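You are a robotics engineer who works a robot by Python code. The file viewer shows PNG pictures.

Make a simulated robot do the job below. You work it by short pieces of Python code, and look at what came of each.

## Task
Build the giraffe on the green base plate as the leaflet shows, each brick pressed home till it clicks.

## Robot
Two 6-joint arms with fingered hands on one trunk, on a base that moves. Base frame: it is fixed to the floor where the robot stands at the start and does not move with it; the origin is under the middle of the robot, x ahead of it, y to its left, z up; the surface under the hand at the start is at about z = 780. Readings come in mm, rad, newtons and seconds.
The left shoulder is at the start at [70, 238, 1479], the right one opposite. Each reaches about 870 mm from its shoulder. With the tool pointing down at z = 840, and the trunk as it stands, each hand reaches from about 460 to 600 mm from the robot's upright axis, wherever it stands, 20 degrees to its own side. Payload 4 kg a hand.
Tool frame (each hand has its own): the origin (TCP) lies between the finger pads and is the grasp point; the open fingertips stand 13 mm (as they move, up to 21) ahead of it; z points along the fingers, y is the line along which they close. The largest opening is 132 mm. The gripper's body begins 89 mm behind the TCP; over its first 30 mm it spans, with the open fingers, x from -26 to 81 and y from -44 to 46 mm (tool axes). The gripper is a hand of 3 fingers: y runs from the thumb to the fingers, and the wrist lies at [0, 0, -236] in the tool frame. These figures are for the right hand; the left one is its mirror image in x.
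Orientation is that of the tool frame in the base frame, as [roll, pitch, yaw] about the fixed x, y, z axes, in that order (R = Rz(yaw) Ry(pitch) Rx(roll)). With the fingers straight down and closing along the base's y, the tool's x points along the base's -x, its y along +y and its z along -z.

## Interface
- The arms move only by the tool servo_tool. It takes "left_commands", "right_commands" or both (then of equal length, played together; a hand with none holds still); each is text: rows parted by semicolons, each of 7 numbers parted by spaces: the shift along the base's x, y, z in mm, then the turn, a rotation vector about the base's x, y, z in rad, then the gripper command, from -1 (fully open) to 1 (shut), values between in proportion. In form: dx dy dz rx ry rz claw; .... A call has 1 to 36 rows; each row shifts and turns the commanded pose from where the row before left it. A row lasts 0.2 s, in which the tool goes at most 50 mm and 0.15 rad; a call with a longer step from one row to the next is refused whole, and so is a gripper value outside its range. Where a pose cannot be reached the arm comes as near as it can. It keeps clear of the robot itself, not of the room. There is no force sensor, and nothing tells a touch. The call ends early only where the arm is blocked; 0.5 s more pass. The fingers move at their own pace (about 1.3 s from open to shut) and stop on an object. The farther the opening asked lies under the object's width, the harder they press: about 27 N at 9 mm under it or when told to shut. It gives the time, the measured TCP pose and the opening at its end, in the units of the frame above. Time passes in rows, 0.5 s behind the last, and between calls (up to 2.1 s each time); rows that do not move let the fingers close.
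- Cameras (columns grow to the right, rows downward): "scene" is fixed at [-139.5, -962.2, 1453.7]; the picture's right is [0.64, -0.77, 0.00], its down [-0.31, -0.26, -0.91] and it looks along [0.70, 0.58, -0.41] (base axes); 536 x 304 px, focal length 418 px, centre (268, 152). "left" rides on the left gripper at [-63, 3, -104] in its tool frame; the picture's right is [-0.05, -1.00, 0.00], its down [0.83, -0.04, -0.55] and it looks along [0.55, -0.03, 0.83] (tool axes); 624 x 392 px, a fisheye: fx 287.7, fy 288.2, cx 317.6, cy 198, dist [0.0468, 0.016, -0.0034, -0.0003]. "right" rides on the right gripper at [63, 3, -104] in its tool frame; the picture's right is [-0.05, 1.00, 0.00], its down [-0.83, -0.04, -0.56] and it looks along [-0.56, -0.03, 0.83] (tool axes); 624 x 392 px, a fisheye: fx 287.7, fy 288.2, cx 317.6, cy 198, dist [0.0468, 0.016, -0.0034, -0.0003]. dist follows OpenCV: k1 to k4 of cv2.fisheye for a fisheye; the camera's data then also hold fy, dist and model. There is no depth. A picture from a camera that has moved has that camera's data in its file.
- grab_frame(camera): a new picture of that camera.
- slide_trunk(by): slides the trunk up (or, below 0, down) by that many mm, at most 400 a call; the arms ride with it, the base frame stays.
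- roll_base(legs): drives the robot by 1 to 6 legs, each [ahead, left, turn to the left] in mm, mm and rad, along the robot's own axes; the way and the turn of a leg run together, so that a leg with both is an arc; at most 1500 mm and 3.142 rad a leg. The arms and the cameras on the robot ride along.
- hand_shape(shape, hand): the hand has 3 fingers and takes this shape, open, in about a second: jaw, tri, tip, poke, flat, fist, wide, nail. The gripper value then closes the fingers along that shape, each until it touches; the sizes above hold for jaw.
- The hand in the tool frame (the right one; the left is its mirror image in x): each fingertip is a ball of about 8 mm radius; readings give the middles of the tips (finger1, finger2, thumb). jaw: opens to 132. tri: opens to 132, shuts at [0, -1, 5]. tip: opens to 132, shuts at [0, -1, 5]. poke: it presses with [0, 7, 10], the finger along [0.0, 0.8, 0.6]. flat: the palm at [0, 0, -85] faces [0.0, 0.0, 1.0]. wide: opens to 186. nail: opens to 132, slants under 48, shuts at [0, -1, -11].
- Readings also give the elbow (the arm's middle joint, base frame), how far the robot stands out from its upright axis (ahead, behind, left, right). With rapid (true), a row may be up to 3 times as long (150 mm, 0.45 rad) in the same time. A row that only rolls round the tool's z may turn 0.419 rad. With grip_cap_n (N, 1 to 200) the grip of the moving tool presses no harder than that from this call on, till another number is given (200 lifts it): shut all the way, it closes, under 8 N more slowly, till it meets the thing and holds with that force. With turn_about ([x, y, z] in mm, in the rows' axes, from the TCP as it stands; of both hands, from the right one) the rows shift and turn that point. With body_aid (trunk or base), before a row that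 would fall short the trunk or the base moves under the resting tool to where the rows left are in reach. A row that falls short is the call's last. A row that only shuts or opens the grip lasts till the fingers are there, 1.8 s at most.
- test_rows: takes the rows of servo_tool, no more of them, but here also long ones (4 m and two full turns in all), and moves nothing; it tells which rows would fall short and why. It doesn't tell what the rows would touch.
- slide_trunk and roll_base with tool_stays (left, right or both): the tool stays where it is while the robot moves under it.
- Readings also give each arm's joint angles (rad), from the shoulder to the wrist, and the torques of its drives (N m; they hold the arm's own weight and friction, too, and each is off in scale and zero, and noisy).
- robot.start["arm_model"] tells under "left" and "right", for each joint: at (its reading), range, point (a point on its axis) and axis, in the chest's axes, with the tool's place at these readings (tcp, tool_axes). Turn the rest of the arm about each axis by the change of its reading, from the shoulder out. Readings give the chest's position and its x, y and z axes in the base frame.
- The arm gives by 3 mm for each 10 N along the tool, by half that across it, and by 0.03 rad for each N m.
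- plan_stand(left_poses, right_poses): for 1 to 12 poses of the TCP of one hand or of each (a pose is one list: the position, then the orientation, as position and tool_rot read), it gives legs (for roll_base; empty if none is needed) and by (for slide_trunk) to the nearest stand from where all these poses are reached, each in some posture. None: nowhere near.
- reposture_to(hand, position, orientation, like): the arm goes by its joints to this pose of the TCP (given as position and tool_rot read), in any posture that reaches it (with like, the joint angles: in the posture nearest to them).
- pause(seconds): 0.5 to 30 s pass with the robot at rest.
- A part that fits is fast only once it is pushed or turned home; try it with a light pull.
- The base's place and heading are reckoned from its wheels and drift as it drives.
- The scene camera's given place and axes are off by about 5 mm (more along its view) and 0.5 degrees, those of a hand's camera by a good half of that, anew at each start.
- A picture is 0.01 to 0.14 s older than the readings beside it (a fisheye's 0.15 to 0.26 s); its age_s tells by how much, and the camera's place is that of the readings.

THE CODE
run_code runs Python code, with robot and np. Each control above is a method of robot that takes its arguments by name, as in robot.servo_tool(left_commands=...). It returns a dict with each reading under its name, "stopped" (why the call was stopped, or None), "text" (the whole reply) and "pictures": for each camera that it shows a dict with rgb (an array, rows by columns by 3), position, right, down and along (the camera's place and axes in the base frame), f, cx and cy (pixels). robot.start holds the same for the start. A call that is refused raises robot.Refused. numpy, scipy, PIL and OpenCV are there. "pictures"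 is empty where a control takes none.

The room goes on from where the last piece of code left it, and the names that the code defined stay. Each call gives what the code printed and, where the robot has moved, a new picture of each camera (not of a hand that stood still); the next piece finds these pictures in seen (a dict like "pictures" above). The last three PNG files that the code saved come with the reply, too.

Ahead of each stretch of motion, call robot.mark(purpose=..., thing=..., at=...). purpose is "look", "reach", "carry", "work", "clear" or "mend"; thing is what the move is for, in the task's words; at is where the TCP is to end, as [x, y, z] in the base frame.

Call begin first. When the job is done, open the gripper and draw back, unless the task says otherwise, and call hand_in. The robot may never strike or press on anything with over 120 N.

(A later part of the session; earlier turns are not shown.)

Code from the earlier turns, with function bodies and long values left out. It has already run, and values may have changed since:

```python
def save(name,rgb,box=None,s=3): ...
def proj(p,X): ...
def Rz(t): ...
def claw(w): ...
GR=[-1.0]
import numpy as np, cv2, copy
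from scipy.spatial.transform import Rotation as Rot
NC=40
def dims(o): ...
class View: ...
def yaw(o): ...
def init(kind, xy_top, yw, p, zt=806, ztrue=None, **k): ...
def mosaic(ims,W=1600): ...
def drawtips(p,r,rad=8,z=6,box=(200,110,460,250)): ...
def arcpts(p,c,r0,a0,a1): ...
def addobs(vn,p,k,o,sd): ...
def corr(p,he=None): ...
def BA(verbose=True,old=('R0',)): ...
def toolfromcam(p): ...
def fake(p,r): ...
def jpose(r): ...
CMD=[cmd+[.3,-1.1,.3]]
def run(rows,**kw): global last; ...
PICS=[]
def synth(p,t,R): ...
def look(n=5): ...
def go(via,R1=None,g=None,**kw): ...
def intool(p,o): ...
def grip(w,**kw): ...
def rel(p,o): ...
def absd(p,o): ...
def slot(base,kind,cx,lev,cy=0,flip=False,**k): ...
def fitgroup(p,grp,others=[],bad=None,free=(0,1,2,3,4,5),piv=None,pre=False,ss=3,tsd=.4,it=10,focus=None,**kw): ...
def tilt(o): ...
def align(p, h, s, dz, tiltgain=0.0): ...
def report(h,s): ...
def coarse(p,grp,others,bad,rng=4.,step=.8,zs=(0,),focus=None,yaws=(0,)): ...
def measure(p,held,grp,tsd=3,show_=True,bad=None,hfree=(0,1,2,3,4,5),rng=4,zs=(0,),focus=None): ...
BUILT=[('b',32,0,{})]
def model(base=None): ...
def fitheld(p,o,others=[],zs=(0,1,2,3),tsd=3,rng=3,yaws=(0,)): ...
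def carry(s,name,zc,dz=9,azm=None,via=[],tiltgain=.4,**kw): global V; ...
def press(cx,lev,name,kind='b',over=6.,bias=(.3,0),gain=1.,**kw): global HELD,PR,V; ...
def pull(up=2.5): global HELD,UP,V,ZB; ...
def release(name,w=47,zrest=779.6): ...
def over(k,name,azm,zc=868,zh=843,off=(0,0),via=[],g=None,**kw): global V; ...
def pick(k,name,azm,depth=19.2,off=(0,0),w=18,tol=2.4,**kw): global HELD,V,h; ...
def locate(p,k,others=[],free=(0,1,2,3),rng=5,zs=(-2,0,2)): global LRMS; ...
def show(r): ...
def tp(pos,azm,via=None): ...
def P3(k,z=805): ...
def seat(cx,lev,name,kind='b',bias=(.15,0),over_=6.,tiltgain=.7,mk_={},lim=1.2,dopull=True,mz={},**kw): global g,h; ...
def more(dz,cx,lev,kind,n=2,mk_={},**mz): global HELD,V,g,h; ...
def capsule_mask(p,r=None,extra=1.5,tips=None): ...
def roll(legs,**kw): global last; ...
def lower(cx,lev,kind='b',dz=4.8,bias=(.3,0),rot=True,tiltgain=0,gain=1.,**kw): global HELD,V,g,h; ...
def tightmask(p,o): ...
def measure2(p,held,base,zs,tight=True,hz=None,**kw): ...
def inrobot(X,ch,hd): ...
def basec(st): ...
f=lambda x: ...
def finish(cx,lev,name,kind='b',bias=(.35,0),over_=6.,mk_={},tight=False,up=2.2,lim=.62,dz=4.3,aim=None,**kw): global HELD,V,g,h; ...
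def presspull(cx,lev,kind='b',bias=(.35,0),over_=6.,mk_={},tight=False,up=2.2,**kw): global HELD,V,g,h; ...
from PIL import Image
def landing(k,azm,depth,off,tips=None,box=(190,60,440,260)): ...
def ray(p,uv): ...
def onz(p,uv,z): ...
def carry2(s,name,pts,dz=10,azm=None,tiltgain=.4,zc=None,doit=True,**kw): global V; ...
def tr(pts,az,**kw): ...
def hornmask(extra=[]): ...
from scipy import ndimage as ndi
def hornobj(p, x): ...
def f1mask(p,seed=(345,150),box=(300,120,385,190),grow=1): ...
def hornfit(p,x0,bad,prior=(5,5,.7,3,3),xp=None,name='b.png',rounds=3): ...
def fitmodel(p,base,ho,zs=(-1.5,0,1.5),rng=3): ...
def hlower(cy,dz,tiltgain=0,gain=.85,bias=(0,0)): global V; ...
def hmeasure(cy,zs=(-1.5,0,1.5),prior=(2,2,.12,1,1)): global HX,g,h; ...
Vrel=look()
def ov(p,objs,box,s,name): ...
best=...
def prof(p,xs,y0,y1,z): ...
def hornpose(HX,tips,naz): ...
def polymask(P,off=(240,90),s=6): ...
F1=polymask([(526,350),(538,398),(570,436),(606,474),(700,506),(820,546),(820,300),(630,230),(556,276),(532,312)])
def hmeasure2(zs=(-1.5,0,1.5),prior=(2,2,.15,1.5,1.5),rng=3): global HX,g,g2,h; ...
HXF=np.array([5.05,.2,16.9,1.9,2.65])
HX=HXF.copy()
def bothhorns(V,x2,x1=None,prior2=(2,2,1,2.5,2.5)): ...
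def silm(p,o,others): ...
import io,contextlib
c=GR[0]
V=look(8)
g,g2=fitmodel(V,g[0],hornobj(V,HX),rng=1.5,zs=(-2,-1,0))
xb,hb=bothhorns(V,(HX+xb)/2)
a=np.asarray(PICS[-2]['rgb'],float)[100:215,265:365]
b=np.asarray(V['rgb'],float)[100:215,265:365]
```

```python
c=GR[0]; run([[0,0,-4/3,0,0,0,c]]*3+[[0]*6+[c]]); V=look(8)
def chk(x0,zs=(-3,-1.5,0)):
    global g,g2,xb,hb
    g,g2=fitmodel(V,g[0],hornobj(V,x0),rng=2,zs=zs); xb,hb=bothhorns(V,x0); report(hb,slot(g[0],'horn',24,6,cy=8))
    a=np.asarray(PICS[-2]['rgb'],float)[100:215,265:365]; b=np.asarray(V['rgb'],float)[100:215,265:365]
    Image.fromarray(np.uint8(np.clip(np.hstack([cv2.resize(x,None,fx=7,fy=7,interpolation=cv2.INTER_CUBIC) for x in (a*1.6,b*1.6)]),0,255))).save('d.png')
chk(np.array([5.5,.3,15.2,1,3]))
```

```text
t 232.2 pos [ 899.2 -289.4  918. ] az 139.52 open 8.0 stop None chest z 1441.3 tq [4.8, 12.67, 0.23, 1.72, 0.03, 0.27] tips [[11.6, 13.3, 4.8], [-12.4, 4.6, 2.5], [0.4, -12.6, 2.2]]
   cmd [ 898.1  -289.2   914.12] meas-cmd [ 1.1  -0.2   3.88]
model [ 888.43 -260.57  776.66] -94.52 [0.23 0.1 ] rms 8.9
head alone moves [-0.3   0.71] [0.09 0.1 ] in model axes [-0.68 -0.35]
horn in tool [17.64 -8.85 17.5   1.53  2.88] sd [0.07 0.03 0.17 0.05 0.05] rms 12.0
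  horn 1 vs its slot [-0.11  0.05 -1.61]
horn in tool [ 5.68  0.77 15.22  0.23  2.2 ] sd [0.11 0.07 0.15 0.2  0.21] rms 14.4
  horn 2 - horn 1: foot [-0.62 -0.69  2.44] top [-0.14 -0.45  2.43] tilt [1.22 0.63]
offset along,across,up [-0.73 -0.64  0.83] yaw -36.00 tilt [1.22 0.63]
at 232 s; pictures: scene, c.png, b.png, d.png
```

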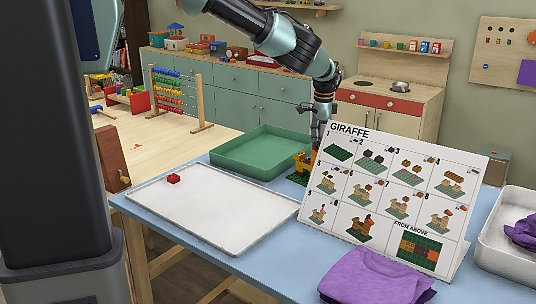

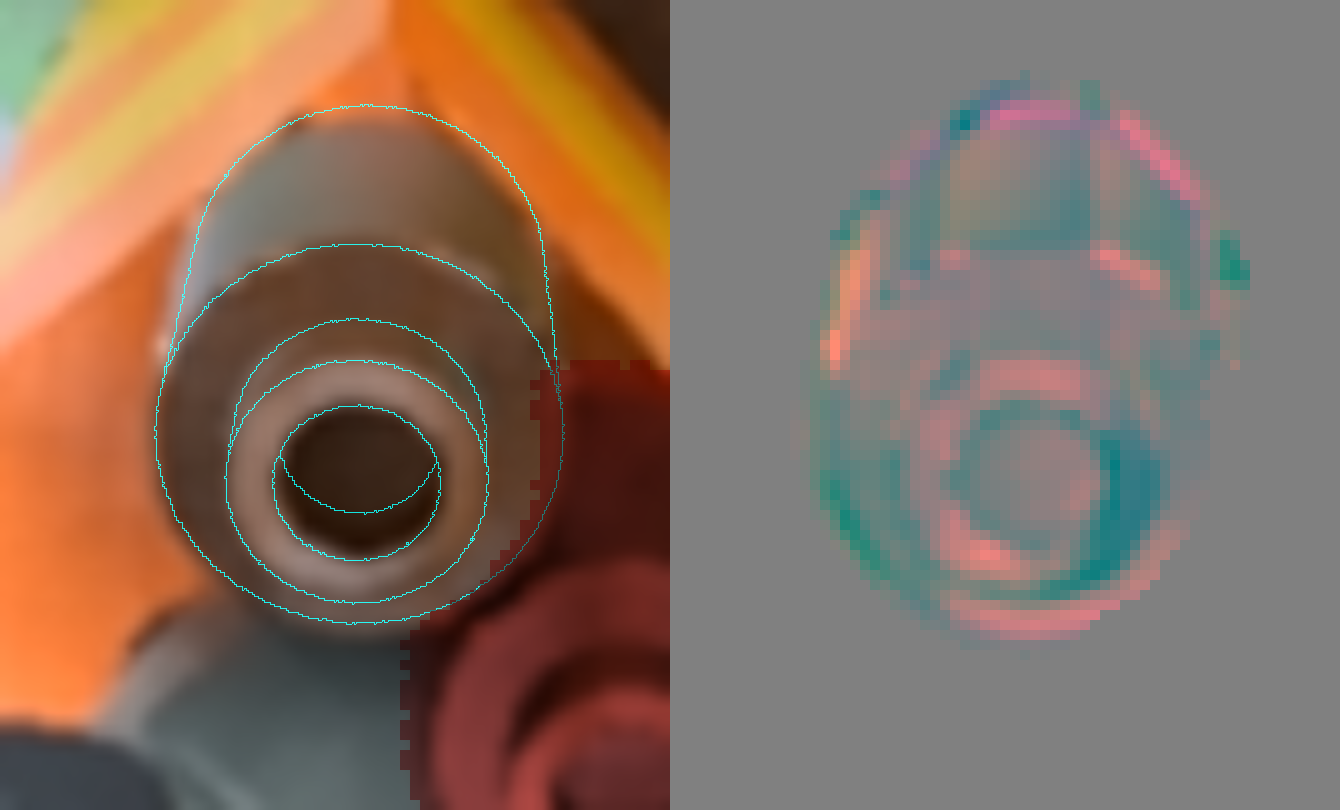

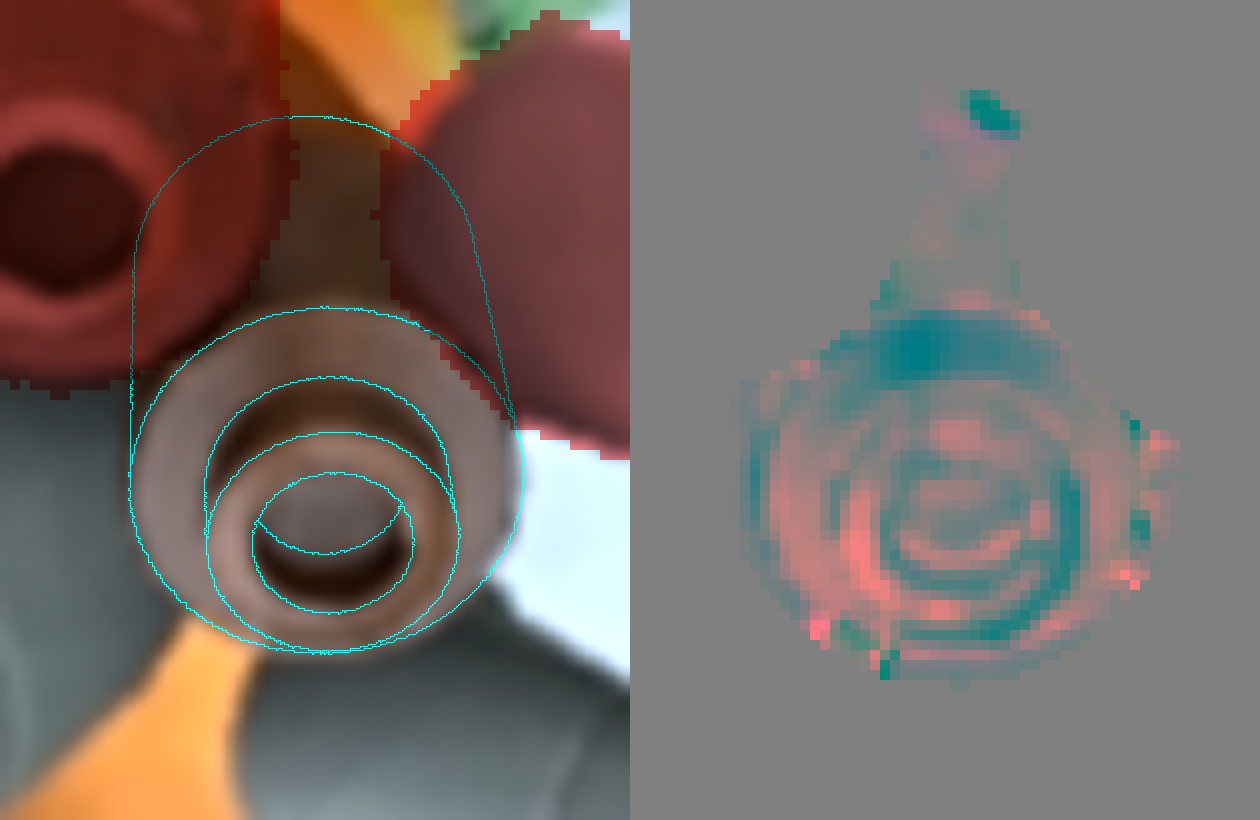

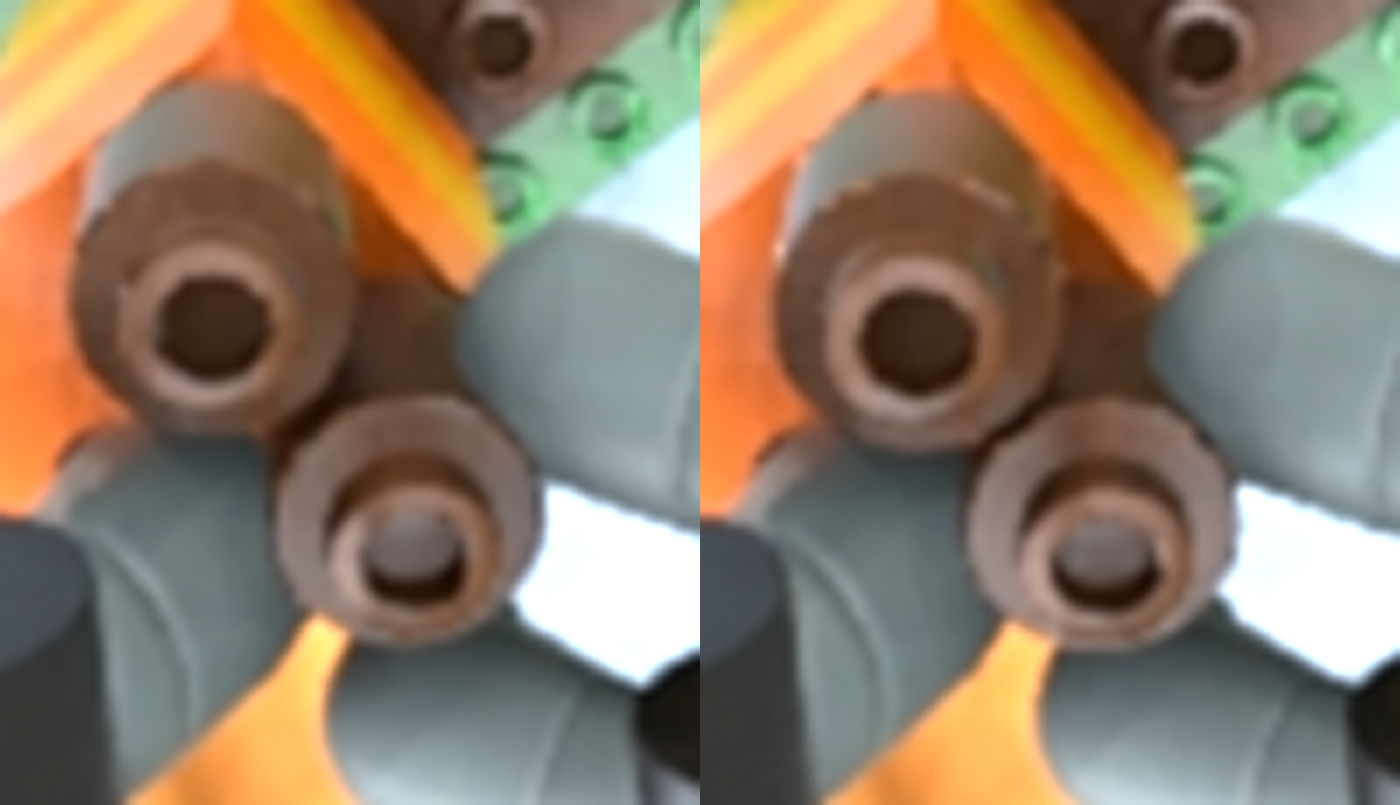

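```python
c=GR[0]; run([[0,0,-1.25,0,0,0,c]]*2+[[0]*6+[c]]); V=look(8); chk(xb,zs=(-2.5,-1.2,0))
```

```text
t 233.2 pos [ 897.7 -287.5  916.1] az 139.52 open 9.1 stop None chest z 1441.3 tq [4.16, 11.24, 0.14, 1.79, 0.13, 0.44] tips [[11.2, 12.0, 3.9], [-11.7, 4.5, 2.1], [0.4, -12.6, 2.2]]
   cmd [ 898.1  -289.2   911.62] meas-cmd [-0.4   1.7   4.48]
model [ 888.52 -260.72  775.76] -94.55 [0.23 0.14] rms 9.4
head alone moves [-0.25  0.65] [0.09 0.1 ] in model axes [-0.63 -0.3 ]
horn in tool [17.6  -8.76 15.67  1.5   2.9 ] sd [0.07 0.03 0.17 0.05 0.05] rms 12.3
  horn 1 vs its slot [-0.12  0.05 -1.41]
horn in tool [ 6.38  0.7  12.6  -0.51  2.6 ] sd [0.1  0.08 0.16 0.17 0.23] rms 14.6
  horn 2 - horn 1: foot [-0.88 -1.38  3.25] top [-0.36 -0.85  3.24] tilt [1.35 1.44]
offset along,across,up [-1.   -1.34  1.84] yaw -35.97 tilt [1.35 1.44]
at 233 s; pictures: scene, c.png, b.png, d.png
```

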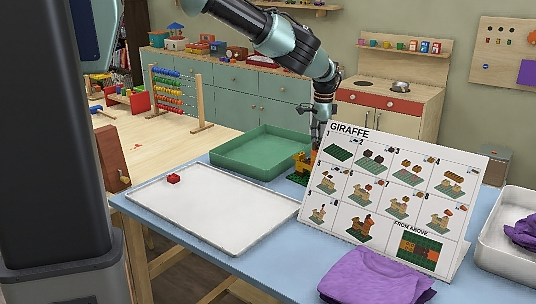

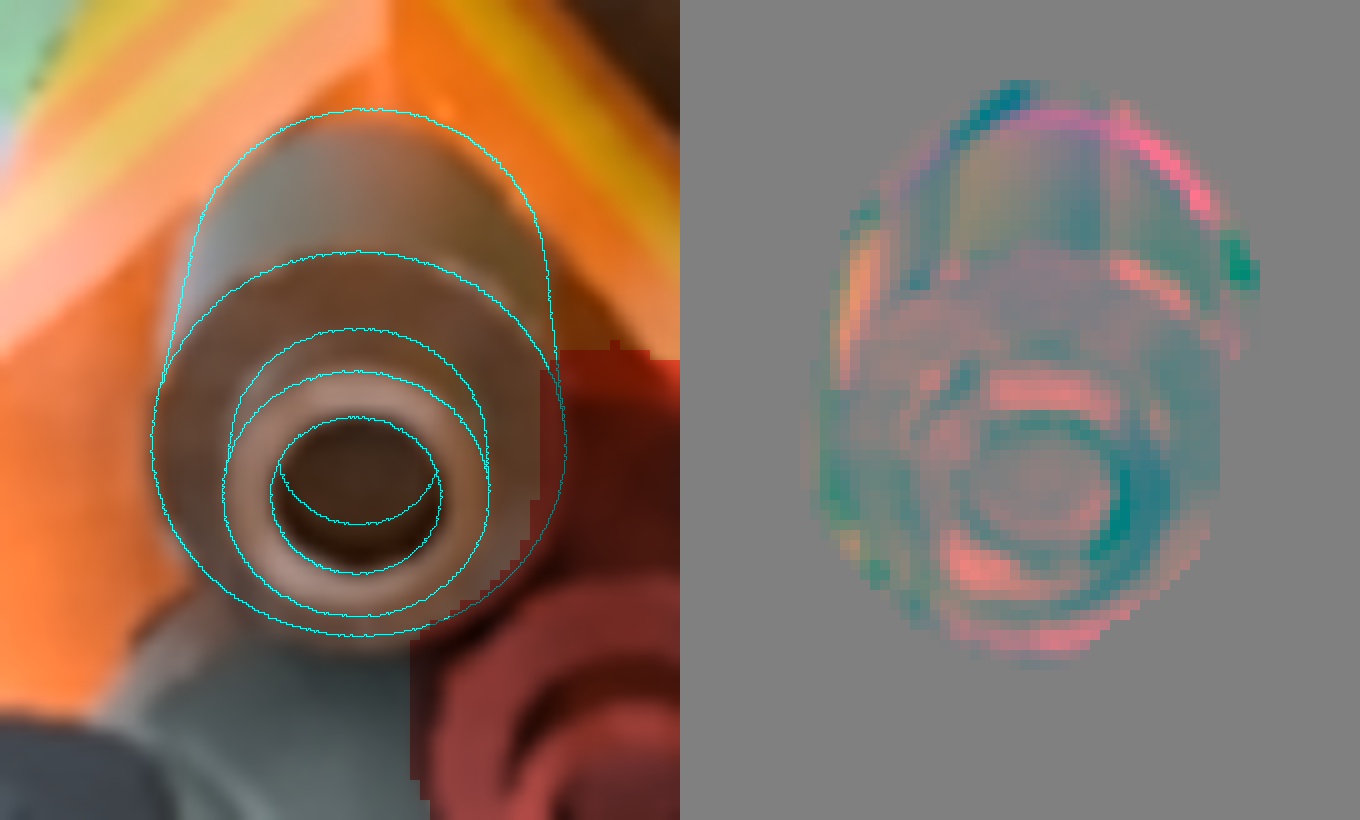

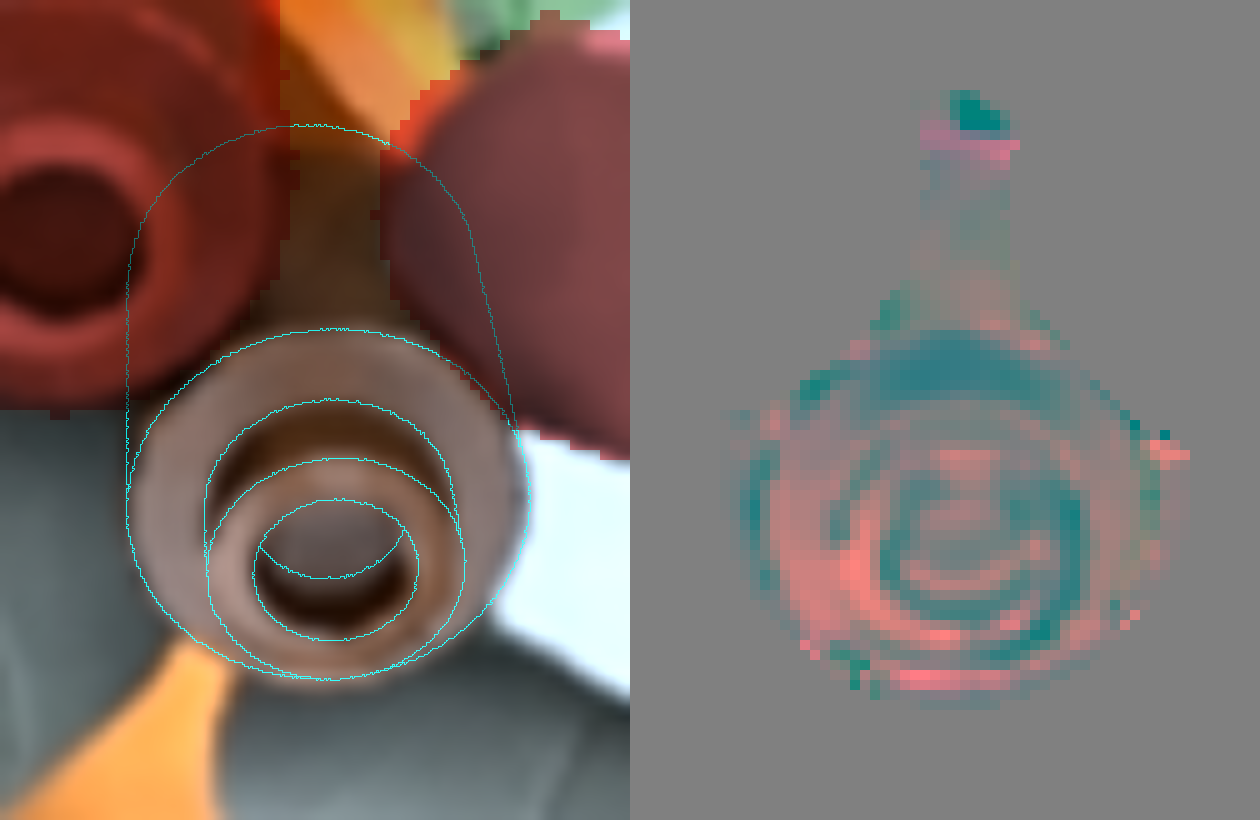

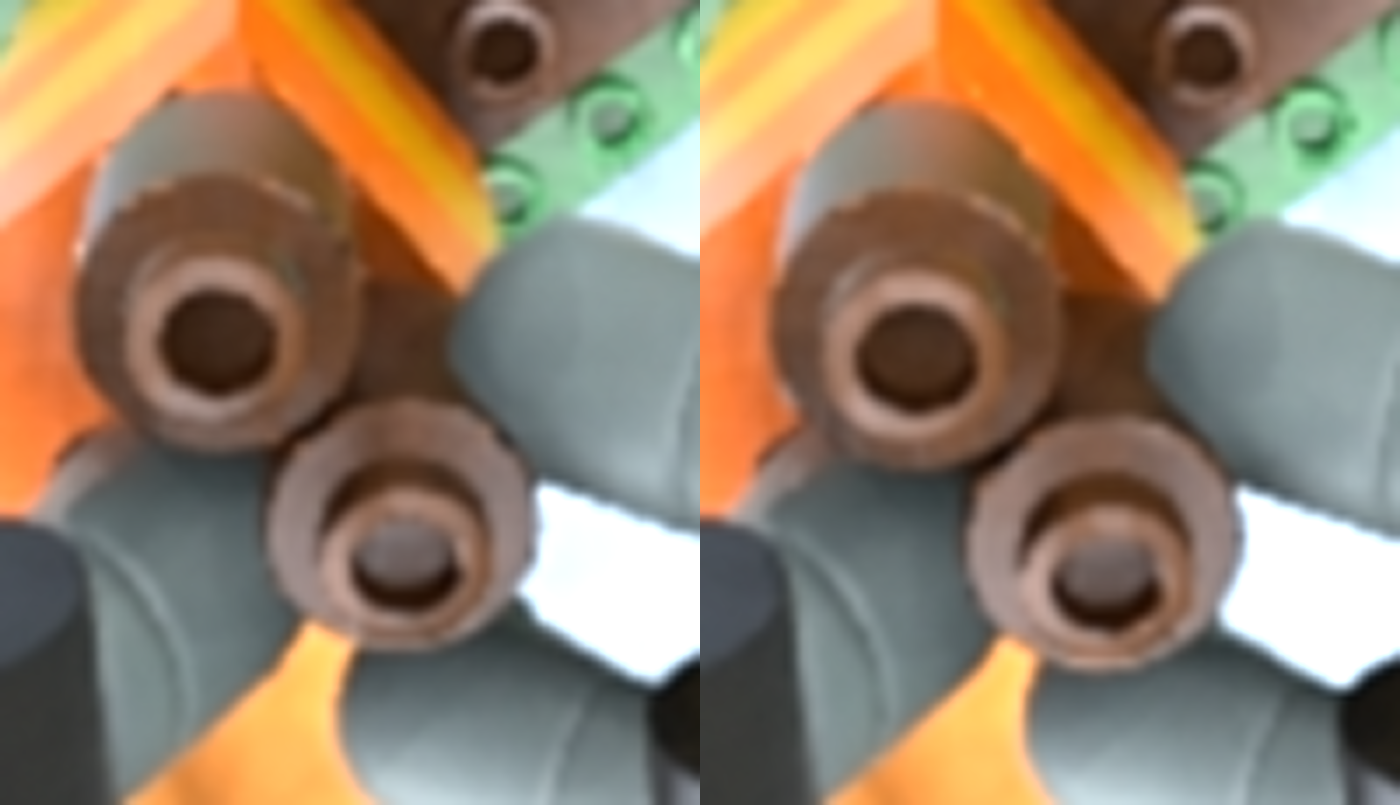

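```python
c=GR[0]; tot=781.0-g[0]['t'][2]+3.6; print(tot)
run([[0,0,tot/4,0,0,0,c]]*4+[[0]*6+[c]]); V=look(8); g=[dict(g[0],t=np.r_[g[0]['t'][:2],782.5])]; chk(np.array([5.3,.4,14.2,1,2.6]),zs=(-1.5,0,1.5))
```

```text
8.836839176054559
t 234.7 pos [ 899.1 -288.1  920.7] az 139.40 open 7.2 stop None chest z 1441.4 tq [6.07, 16.11, 0.09, 2.01, 0.04, 0.01] tips [[11.6, 13.7, 5.6], [-11.7, 5.5, 3.8], [0.3, -12.0, 3.7]]
   cmd [ 898.1  -289.2   920.46] meas-cmd [1.   1.1  0.24]
model [ 888.96 -262.51  782.32] -94.83 [0.04 0.37] rms 10.7
head alone moves [0.59 0.83] [0.12 0.09] in model axes [-0.88  0.51]
horn in tool [16.87 -8.83 17.57  1.82  2.9 ] sd [0.1  0.04 0.26 0.05 0.05] rms 16.1
  horn 1 vs its slot [-1.02  0.56 -1.07]
horn in tool [ 5.68  0.37 14.45  1.18  4.53] sd [0.12 0.08 0.16 0.2  0.24] rms 14.4
  horn 2 - horn 1: foot [-0.73 -1.56  3.22] top [-1.07 -1.02  3.21] tilt [-0.95  1.49]
offset along,across,up [-1.75 -1.    2.14] yaw -35.76 tilt [-0.95  1.49]
at 235 s; pictures: scene, right, c.png, b.png, d.png
```

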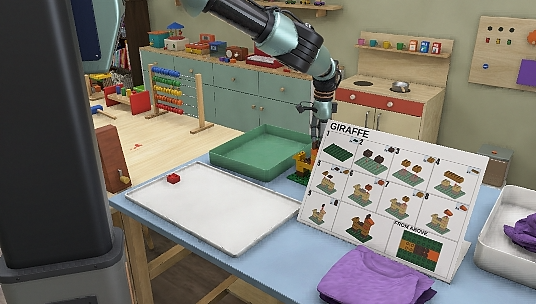

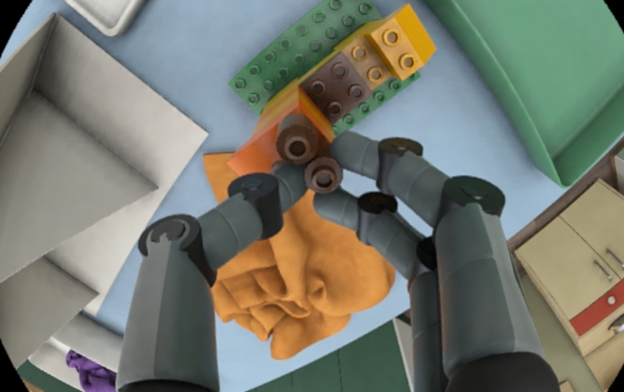

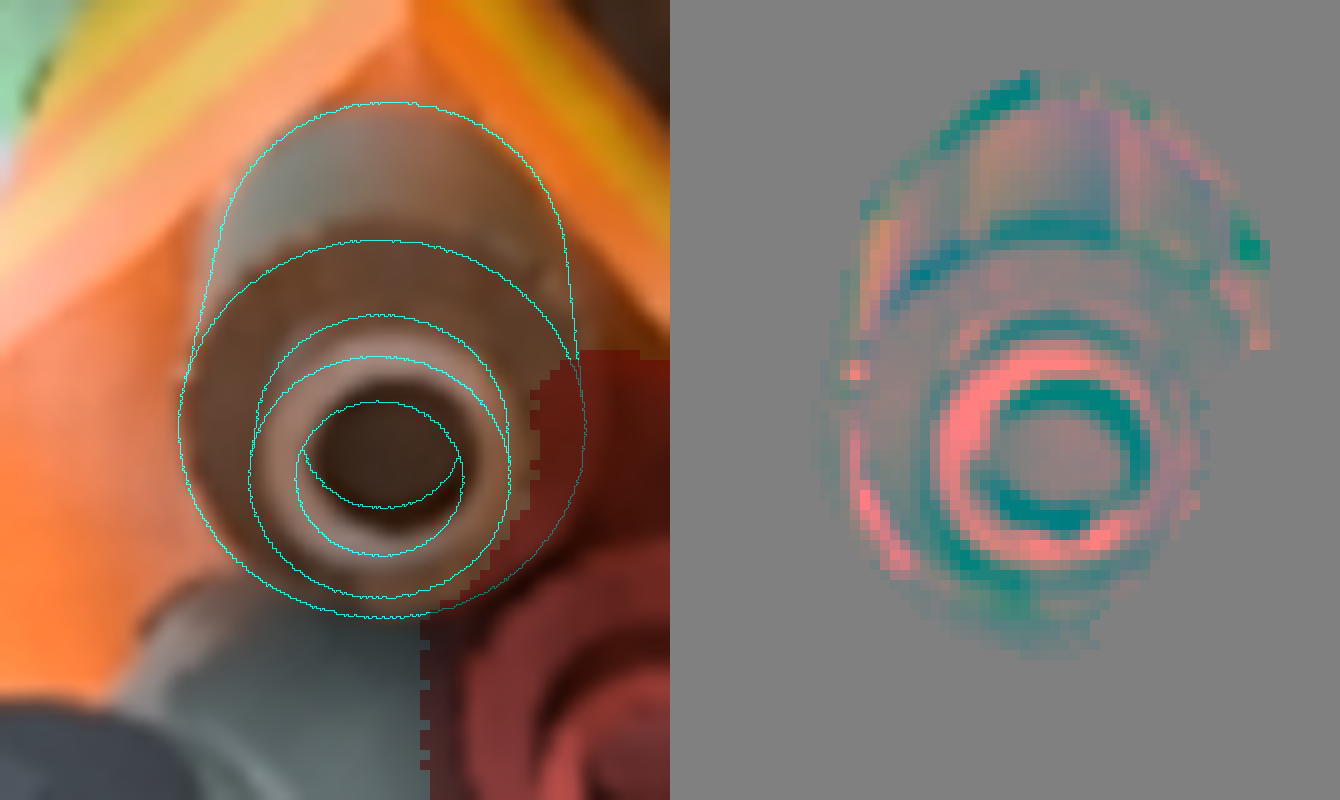

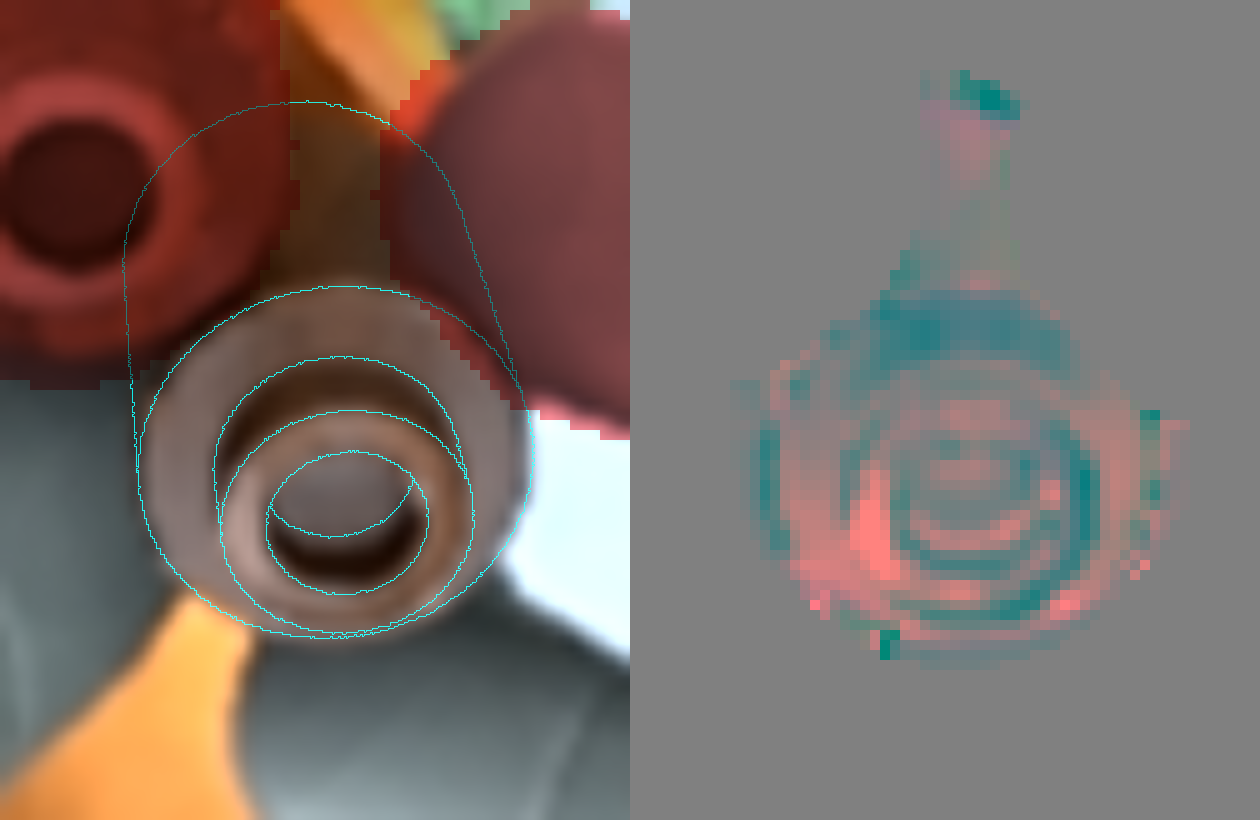

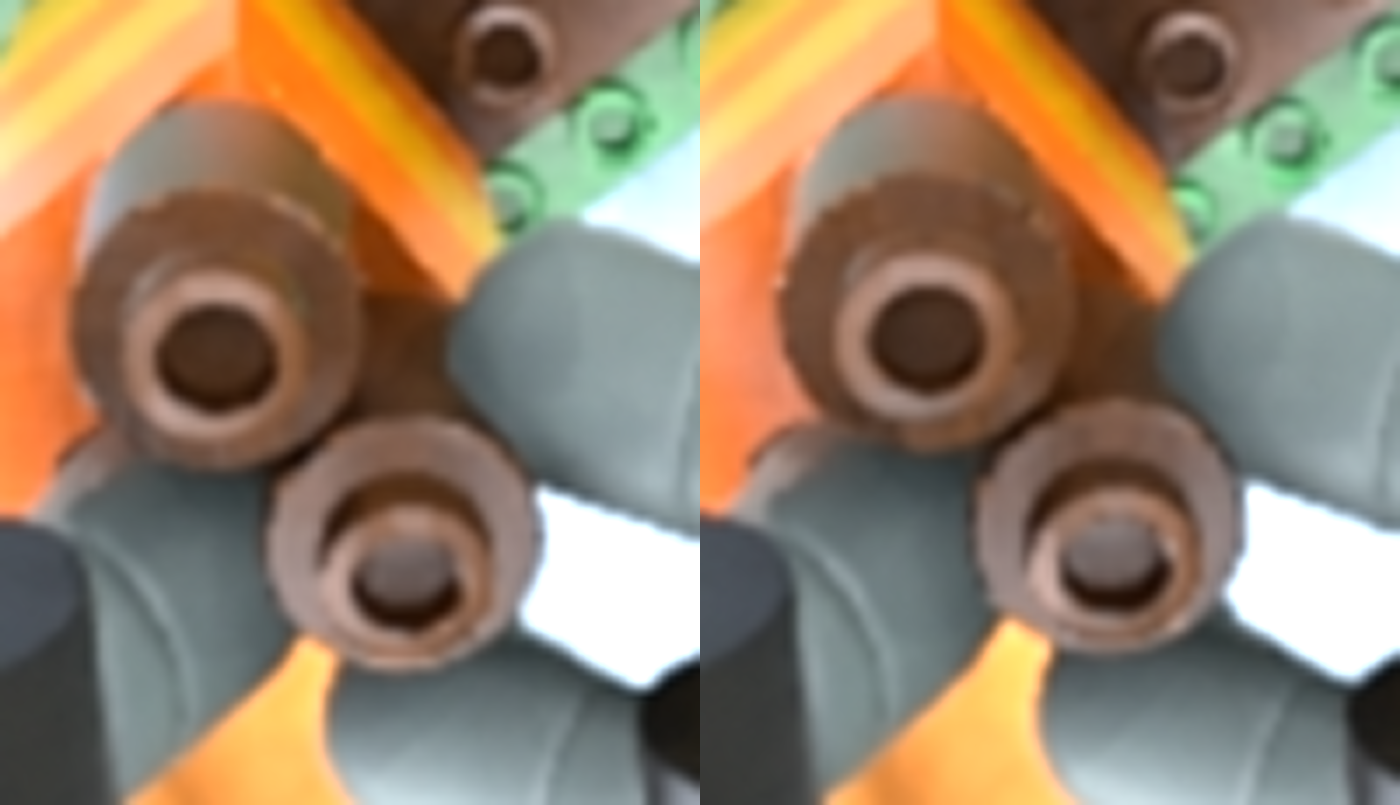

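```python
def fitfree(p,base,ho,tsd=3):
    bad=capsule_mask(p,p['r'],extra=2); grp=model(base)[:11]
    for cy in (-8,8): bad|=ndi.binary_dilation(silm(p,slot(base,'horn',24,6,cy=cy),[]),iterations=6)
    gg,v2,x,sd=fitgroup(p,grp,[],bad,tsd=tsd,it=25); gg,v2,x,sd=fitgroup(p,gg,[],bad,tsd=tsd,it=15)
    print('model',gg[0]['t'],'%.2f'%yaw(gg[0]),tilt(gg[0]),'rms %.1f'%v2.rms,'slot z',slot(gg[0],'horn',24,6,cy=8)['t']); return gg,v2
g,v2=fitfree(V,g[0],None); xb,hb=bothhorns(V,xb); report(hb,slot(g[0],'horn',24,6,cy=8))
save('a.png',v2.overlay(g+[slot(g[0],'horn',24,6,cy=c_) for c_ in (-8,8)],4),None,1)
```

```text
model [ 888.67 -264.29  782.69] -95.00 [0.25 1.7 ] rms 8.9 slot z [ 895.07 -285.27  904.94]
horn in tool [17.62 -8.66 16.92  2.58  4.07] sd [0.07 0.03 0.17 0.05 0.05] rms 11.4
  horn 1 vs its slot [-0.5   0.04 -1.28]
horn in tool [ 5.84  0.41 14.45  0.78  4.39] sd [0.13 0.07 0.19 0.2  0.23] rms 14.7
  horn 2 - horn 1: foot [-0.3  -1.15  2.58] top [-0.01 -0.54  2.57] tilt [0.73 1.65]
offset along,across,up [-0.8 -1.1  1.3] yaw -35.59 tilt [0.73 1.65]
Traceback (most recent call last):
  File "code153", line 7, in <module>
    save('a.png',v2.overlay(g+[slot(g[0],'horn',24,6,cy=c_) for c_ in (-8,8)],4),None,1)
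                 ~~~~~~~~~~^^^^^^^^^^^^^^^^^^^^^^^^^^^^^^^^^^^^^^^^^^^^^^^^^^^^^
IndexError: index 472 is out of bounds for axis 0 with size 441
at 235 s; pictures: c.png, b.png
```

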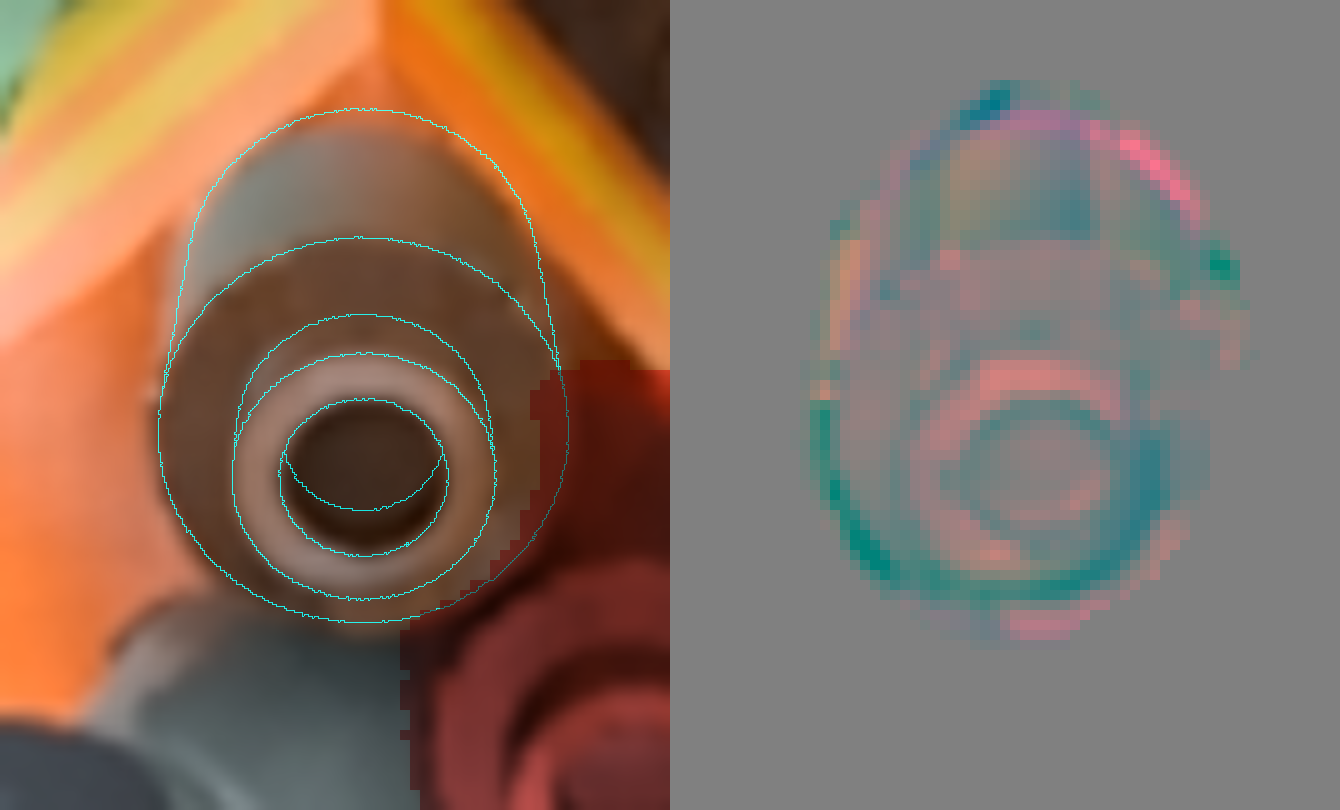

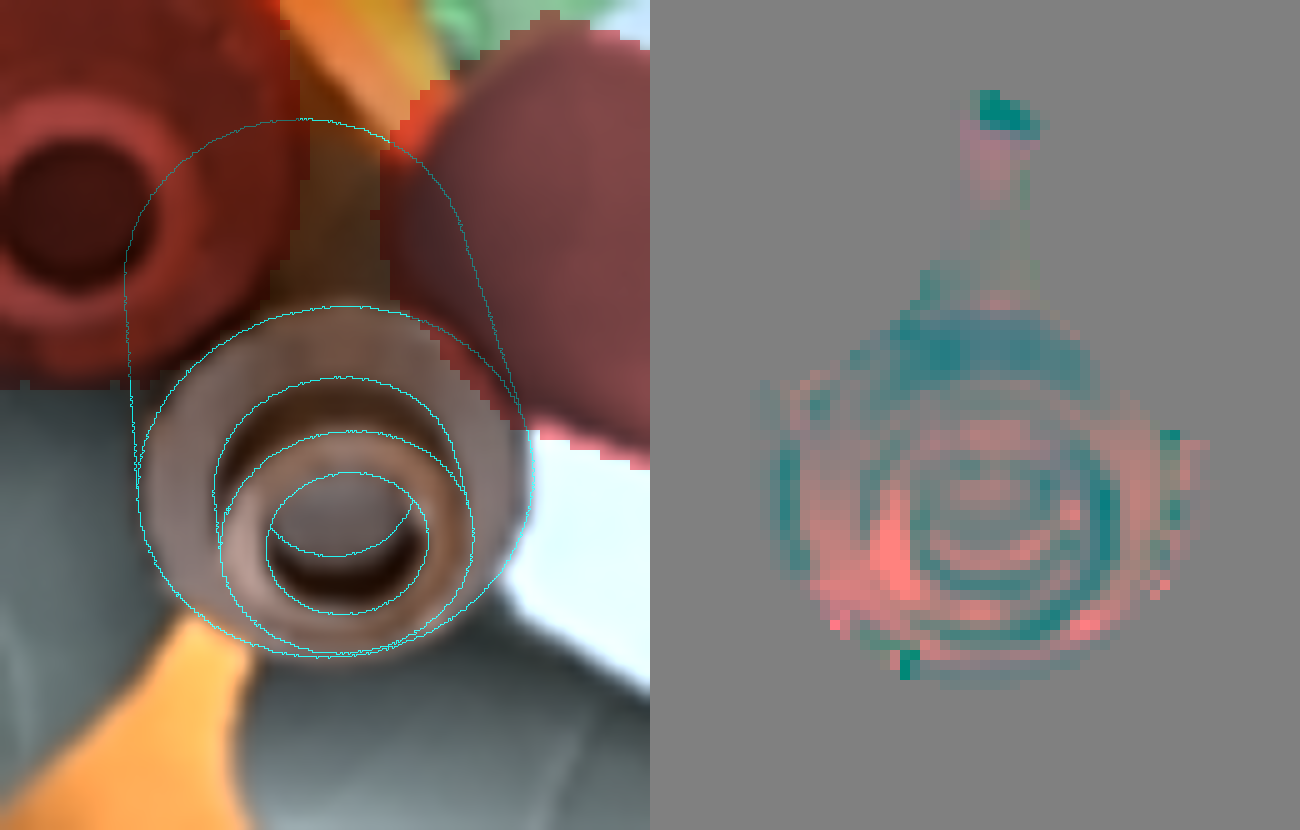

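```python
def topray(p,base,cy,bad,x0=None,name='c.png'):
    s1=slot(base,'horn',24,6,cy=cy); t=p['R'].T@(s1['t']-p['t']); a=p['R'].T@s1['R'][:,2]; x1=np.r_[t,np.degrees(a[0]),np.degrees(a[1])]
    with contextlib.redirect_stdout(io.StringIO()): x,o=hornfit(p,x1,bad,prior=(2,2,1,3,3),name=name,rounds=4)
    R=base['R']; T=o['t']+o['R'][:,2]*22; T0=s1['t']+s1['R'][:,2]*22; u=R.T@(p['position']-T); u/=u[2]; e=R.T@(T-T0)
    f=R.T@(o['t']-s1['t']); uf=R.T@(p['position']-o['t']); uf/=uf[2]
    print('top at z0',(e-u*e[2])[:2],'ray',u[:2],'z %.1f'%e[2],'| foot at z0',(f-uf*f[2])[:2],'tilt',np.degrees(R.T@o['R'][:,2])[:2])
gb,_=fitfree(Vrel,best[1][0],None)
Fr=polymask([(585,290),(596,345),(640,380),(700,410),(830,455),(860,260),(690,200),(615,225)],s=5)
topray(Vrel,gb[0],-8,Fr)
p=PICS[104]; gb2,_=fitfree(p,dict(g[0],t=np.array([878.55,-254.02,783.61]),R=Rot.from_euler('xyz',[-.82,.91,0],degrees=True).as_matrix()@Rz(np.radians(-85.36))),None); topray(p,gb2[0],-8,f1mask(p,box=(300,120,385,181)),name=None)
topray(V,g[0],-8,ndi.binary_dilation(silm(V,hb,[]),iterations=2),name='b.png')
topray(V,g[0],8,F1|ndi.binary_dilation(silm(V,slot(g[0],'horn',24,6,cy=-8),[]),iterations=3),name=None)
```

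```text
model [ 891.06 -265.48  779.88] -91.71 [ 0.15 -0.02] rms 8.7 slot z [ 898.64 -289.76  901.45]
top at z0 [-0.21 -0.64] ray [-0.5  0.4] z 1.3 | foot at z0 [0.03 0.45] tilt [-0.89 -2.6 ]
model [ 878.44 -254.21  783.62] -85.26 [1.04 0.99] rms 9.0 slot z [ 890.6  -275.37  905.41]
top at z0 [0.29 0.09] ray [-0.3  0.5] z 0.4 | foot at z0 [-0.01  0.09] tilt [0.72 0.11]
top at z0 [-0.87 -0.26] ray [-0.25 -0.29] z 0.1 | foot at z0 [-0.12 -0.1 ] tilt [-1.97 -0.43]
top at z0 [-0.2   0.11] ray [-0.25 -0.46] z 1.1 | foot at z0 [-0.37 -0.39] tilt [0.32 1.06]
at 235 s; pictures: c.png, b.png
```

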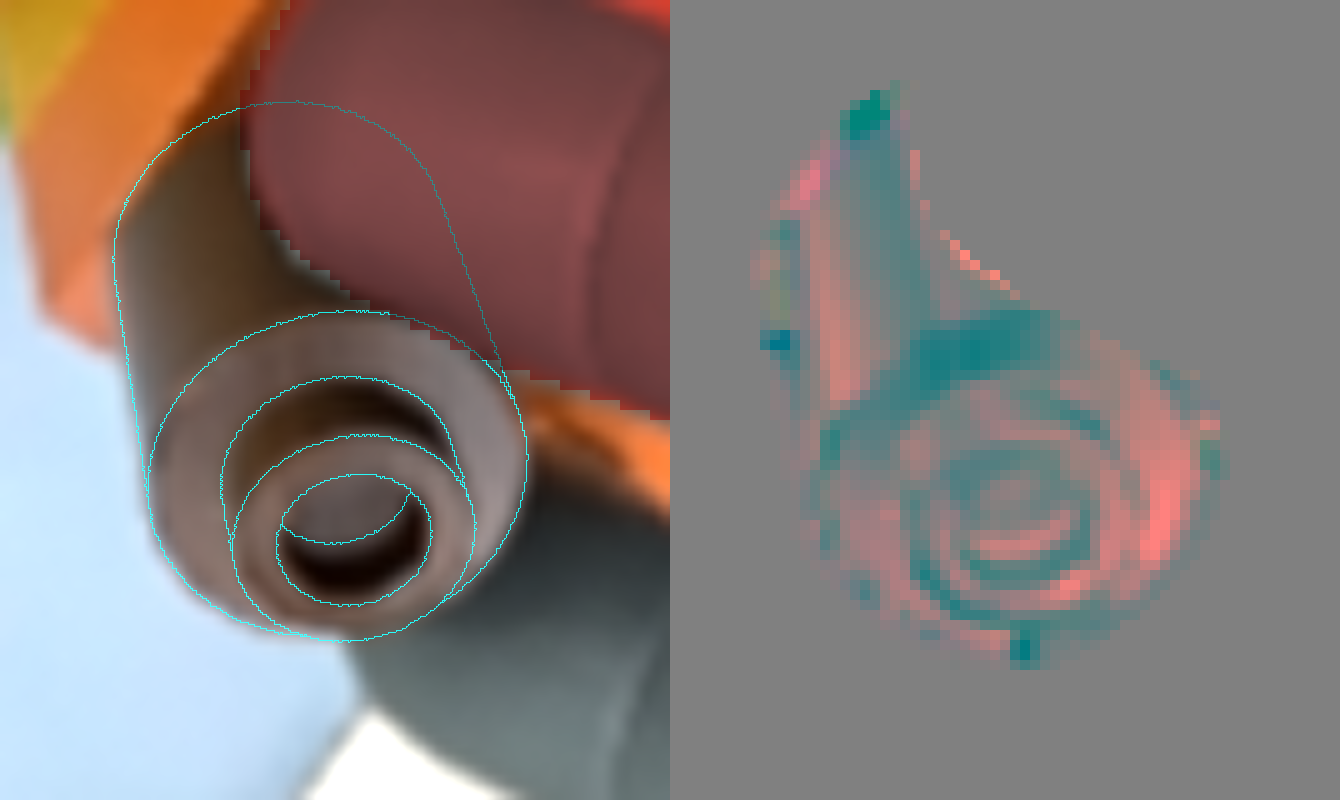

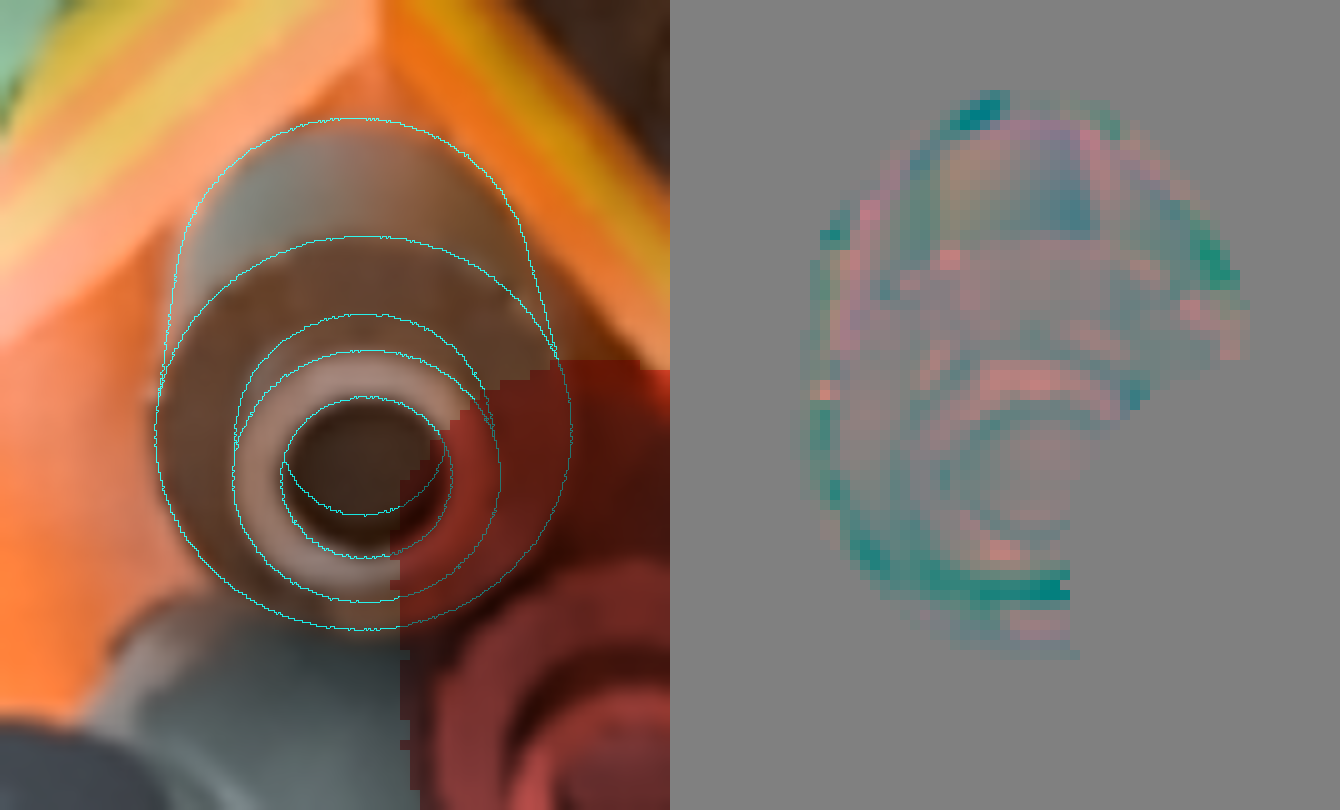

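```python
c=GR[0]; robot.mark(purpose='clear',thing='second brown horn',at=(CMD[0]-[0,0,3.8]).tolist())
run([[0,0,-2.2,0,0,0,c],[0,0,-1.6,0,0,0,c],[0,0,0,0,0,0,claw(24)],[0]*6+[claw(24)]]); V=look(8)
BUILT.append(('horn',24,6,dict(cy=8)))
b0=dict(g[0],t=np.array([888.4,-261.5,780.5]),R=Rz(np.radians(-94.8))); bad=capsule_mask(V,V['r'],extra=2)
gg,d=coarse(V,model(b0)[:11],[],bad,rng=4,zs=(-1,0,1)); g,v2=fitfree(V,gg[0],None)
H=[slot(g[0],'horn',24,6,cy=c_) for c_ in (-8,8)]
topray(V,g[0],-8,ndi.binary_dilation(silm(V,H[1],[H[0]]),iterations=2),name='b.png')
topray(V,g[0],8,ndi.binary_dilation(silm(V,H[0],[H[1]]),iterations=2),name='c.png')
save('d.png',V['rgb'],(240,90,420,240),6)
```

```text
t 236.4 pos [ 899.1 -288.5  916.4] az 139.40 open 23.4 stop None chest z 1441.4 tq [5.47, 16.22, 0.12, 2.16, 0.04, 0.0] tips [[12.5, 21.0, 6.4], [-12.2, 20.2, 4.6], [-0.4, -20.9, 4.2]]
   cmd [ 898.1  -289.2   916.66] meas-cmd [ 1.    0.7  -0.26]
model [ 888.43 -261.64  780.42] -94.98 [0.13 0.13] rms 8.8 slot z [ 894.59 -285.97  902.06]
top at z0 [-0.88 -0.28] ray [-0.3  -0.29] z -0.6 | foot at z0 [-0.04  0.03] tilt [-2.09 -0.72]
top at z0 [-0.33  0.14] ray [-0.3  -0.47] z 0.5 | foot at z0 [-0.19 -0.27] tilt [-0.42  0.96]
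at 236 s; pictures: scene, right, b.png, c.png, d.png
```

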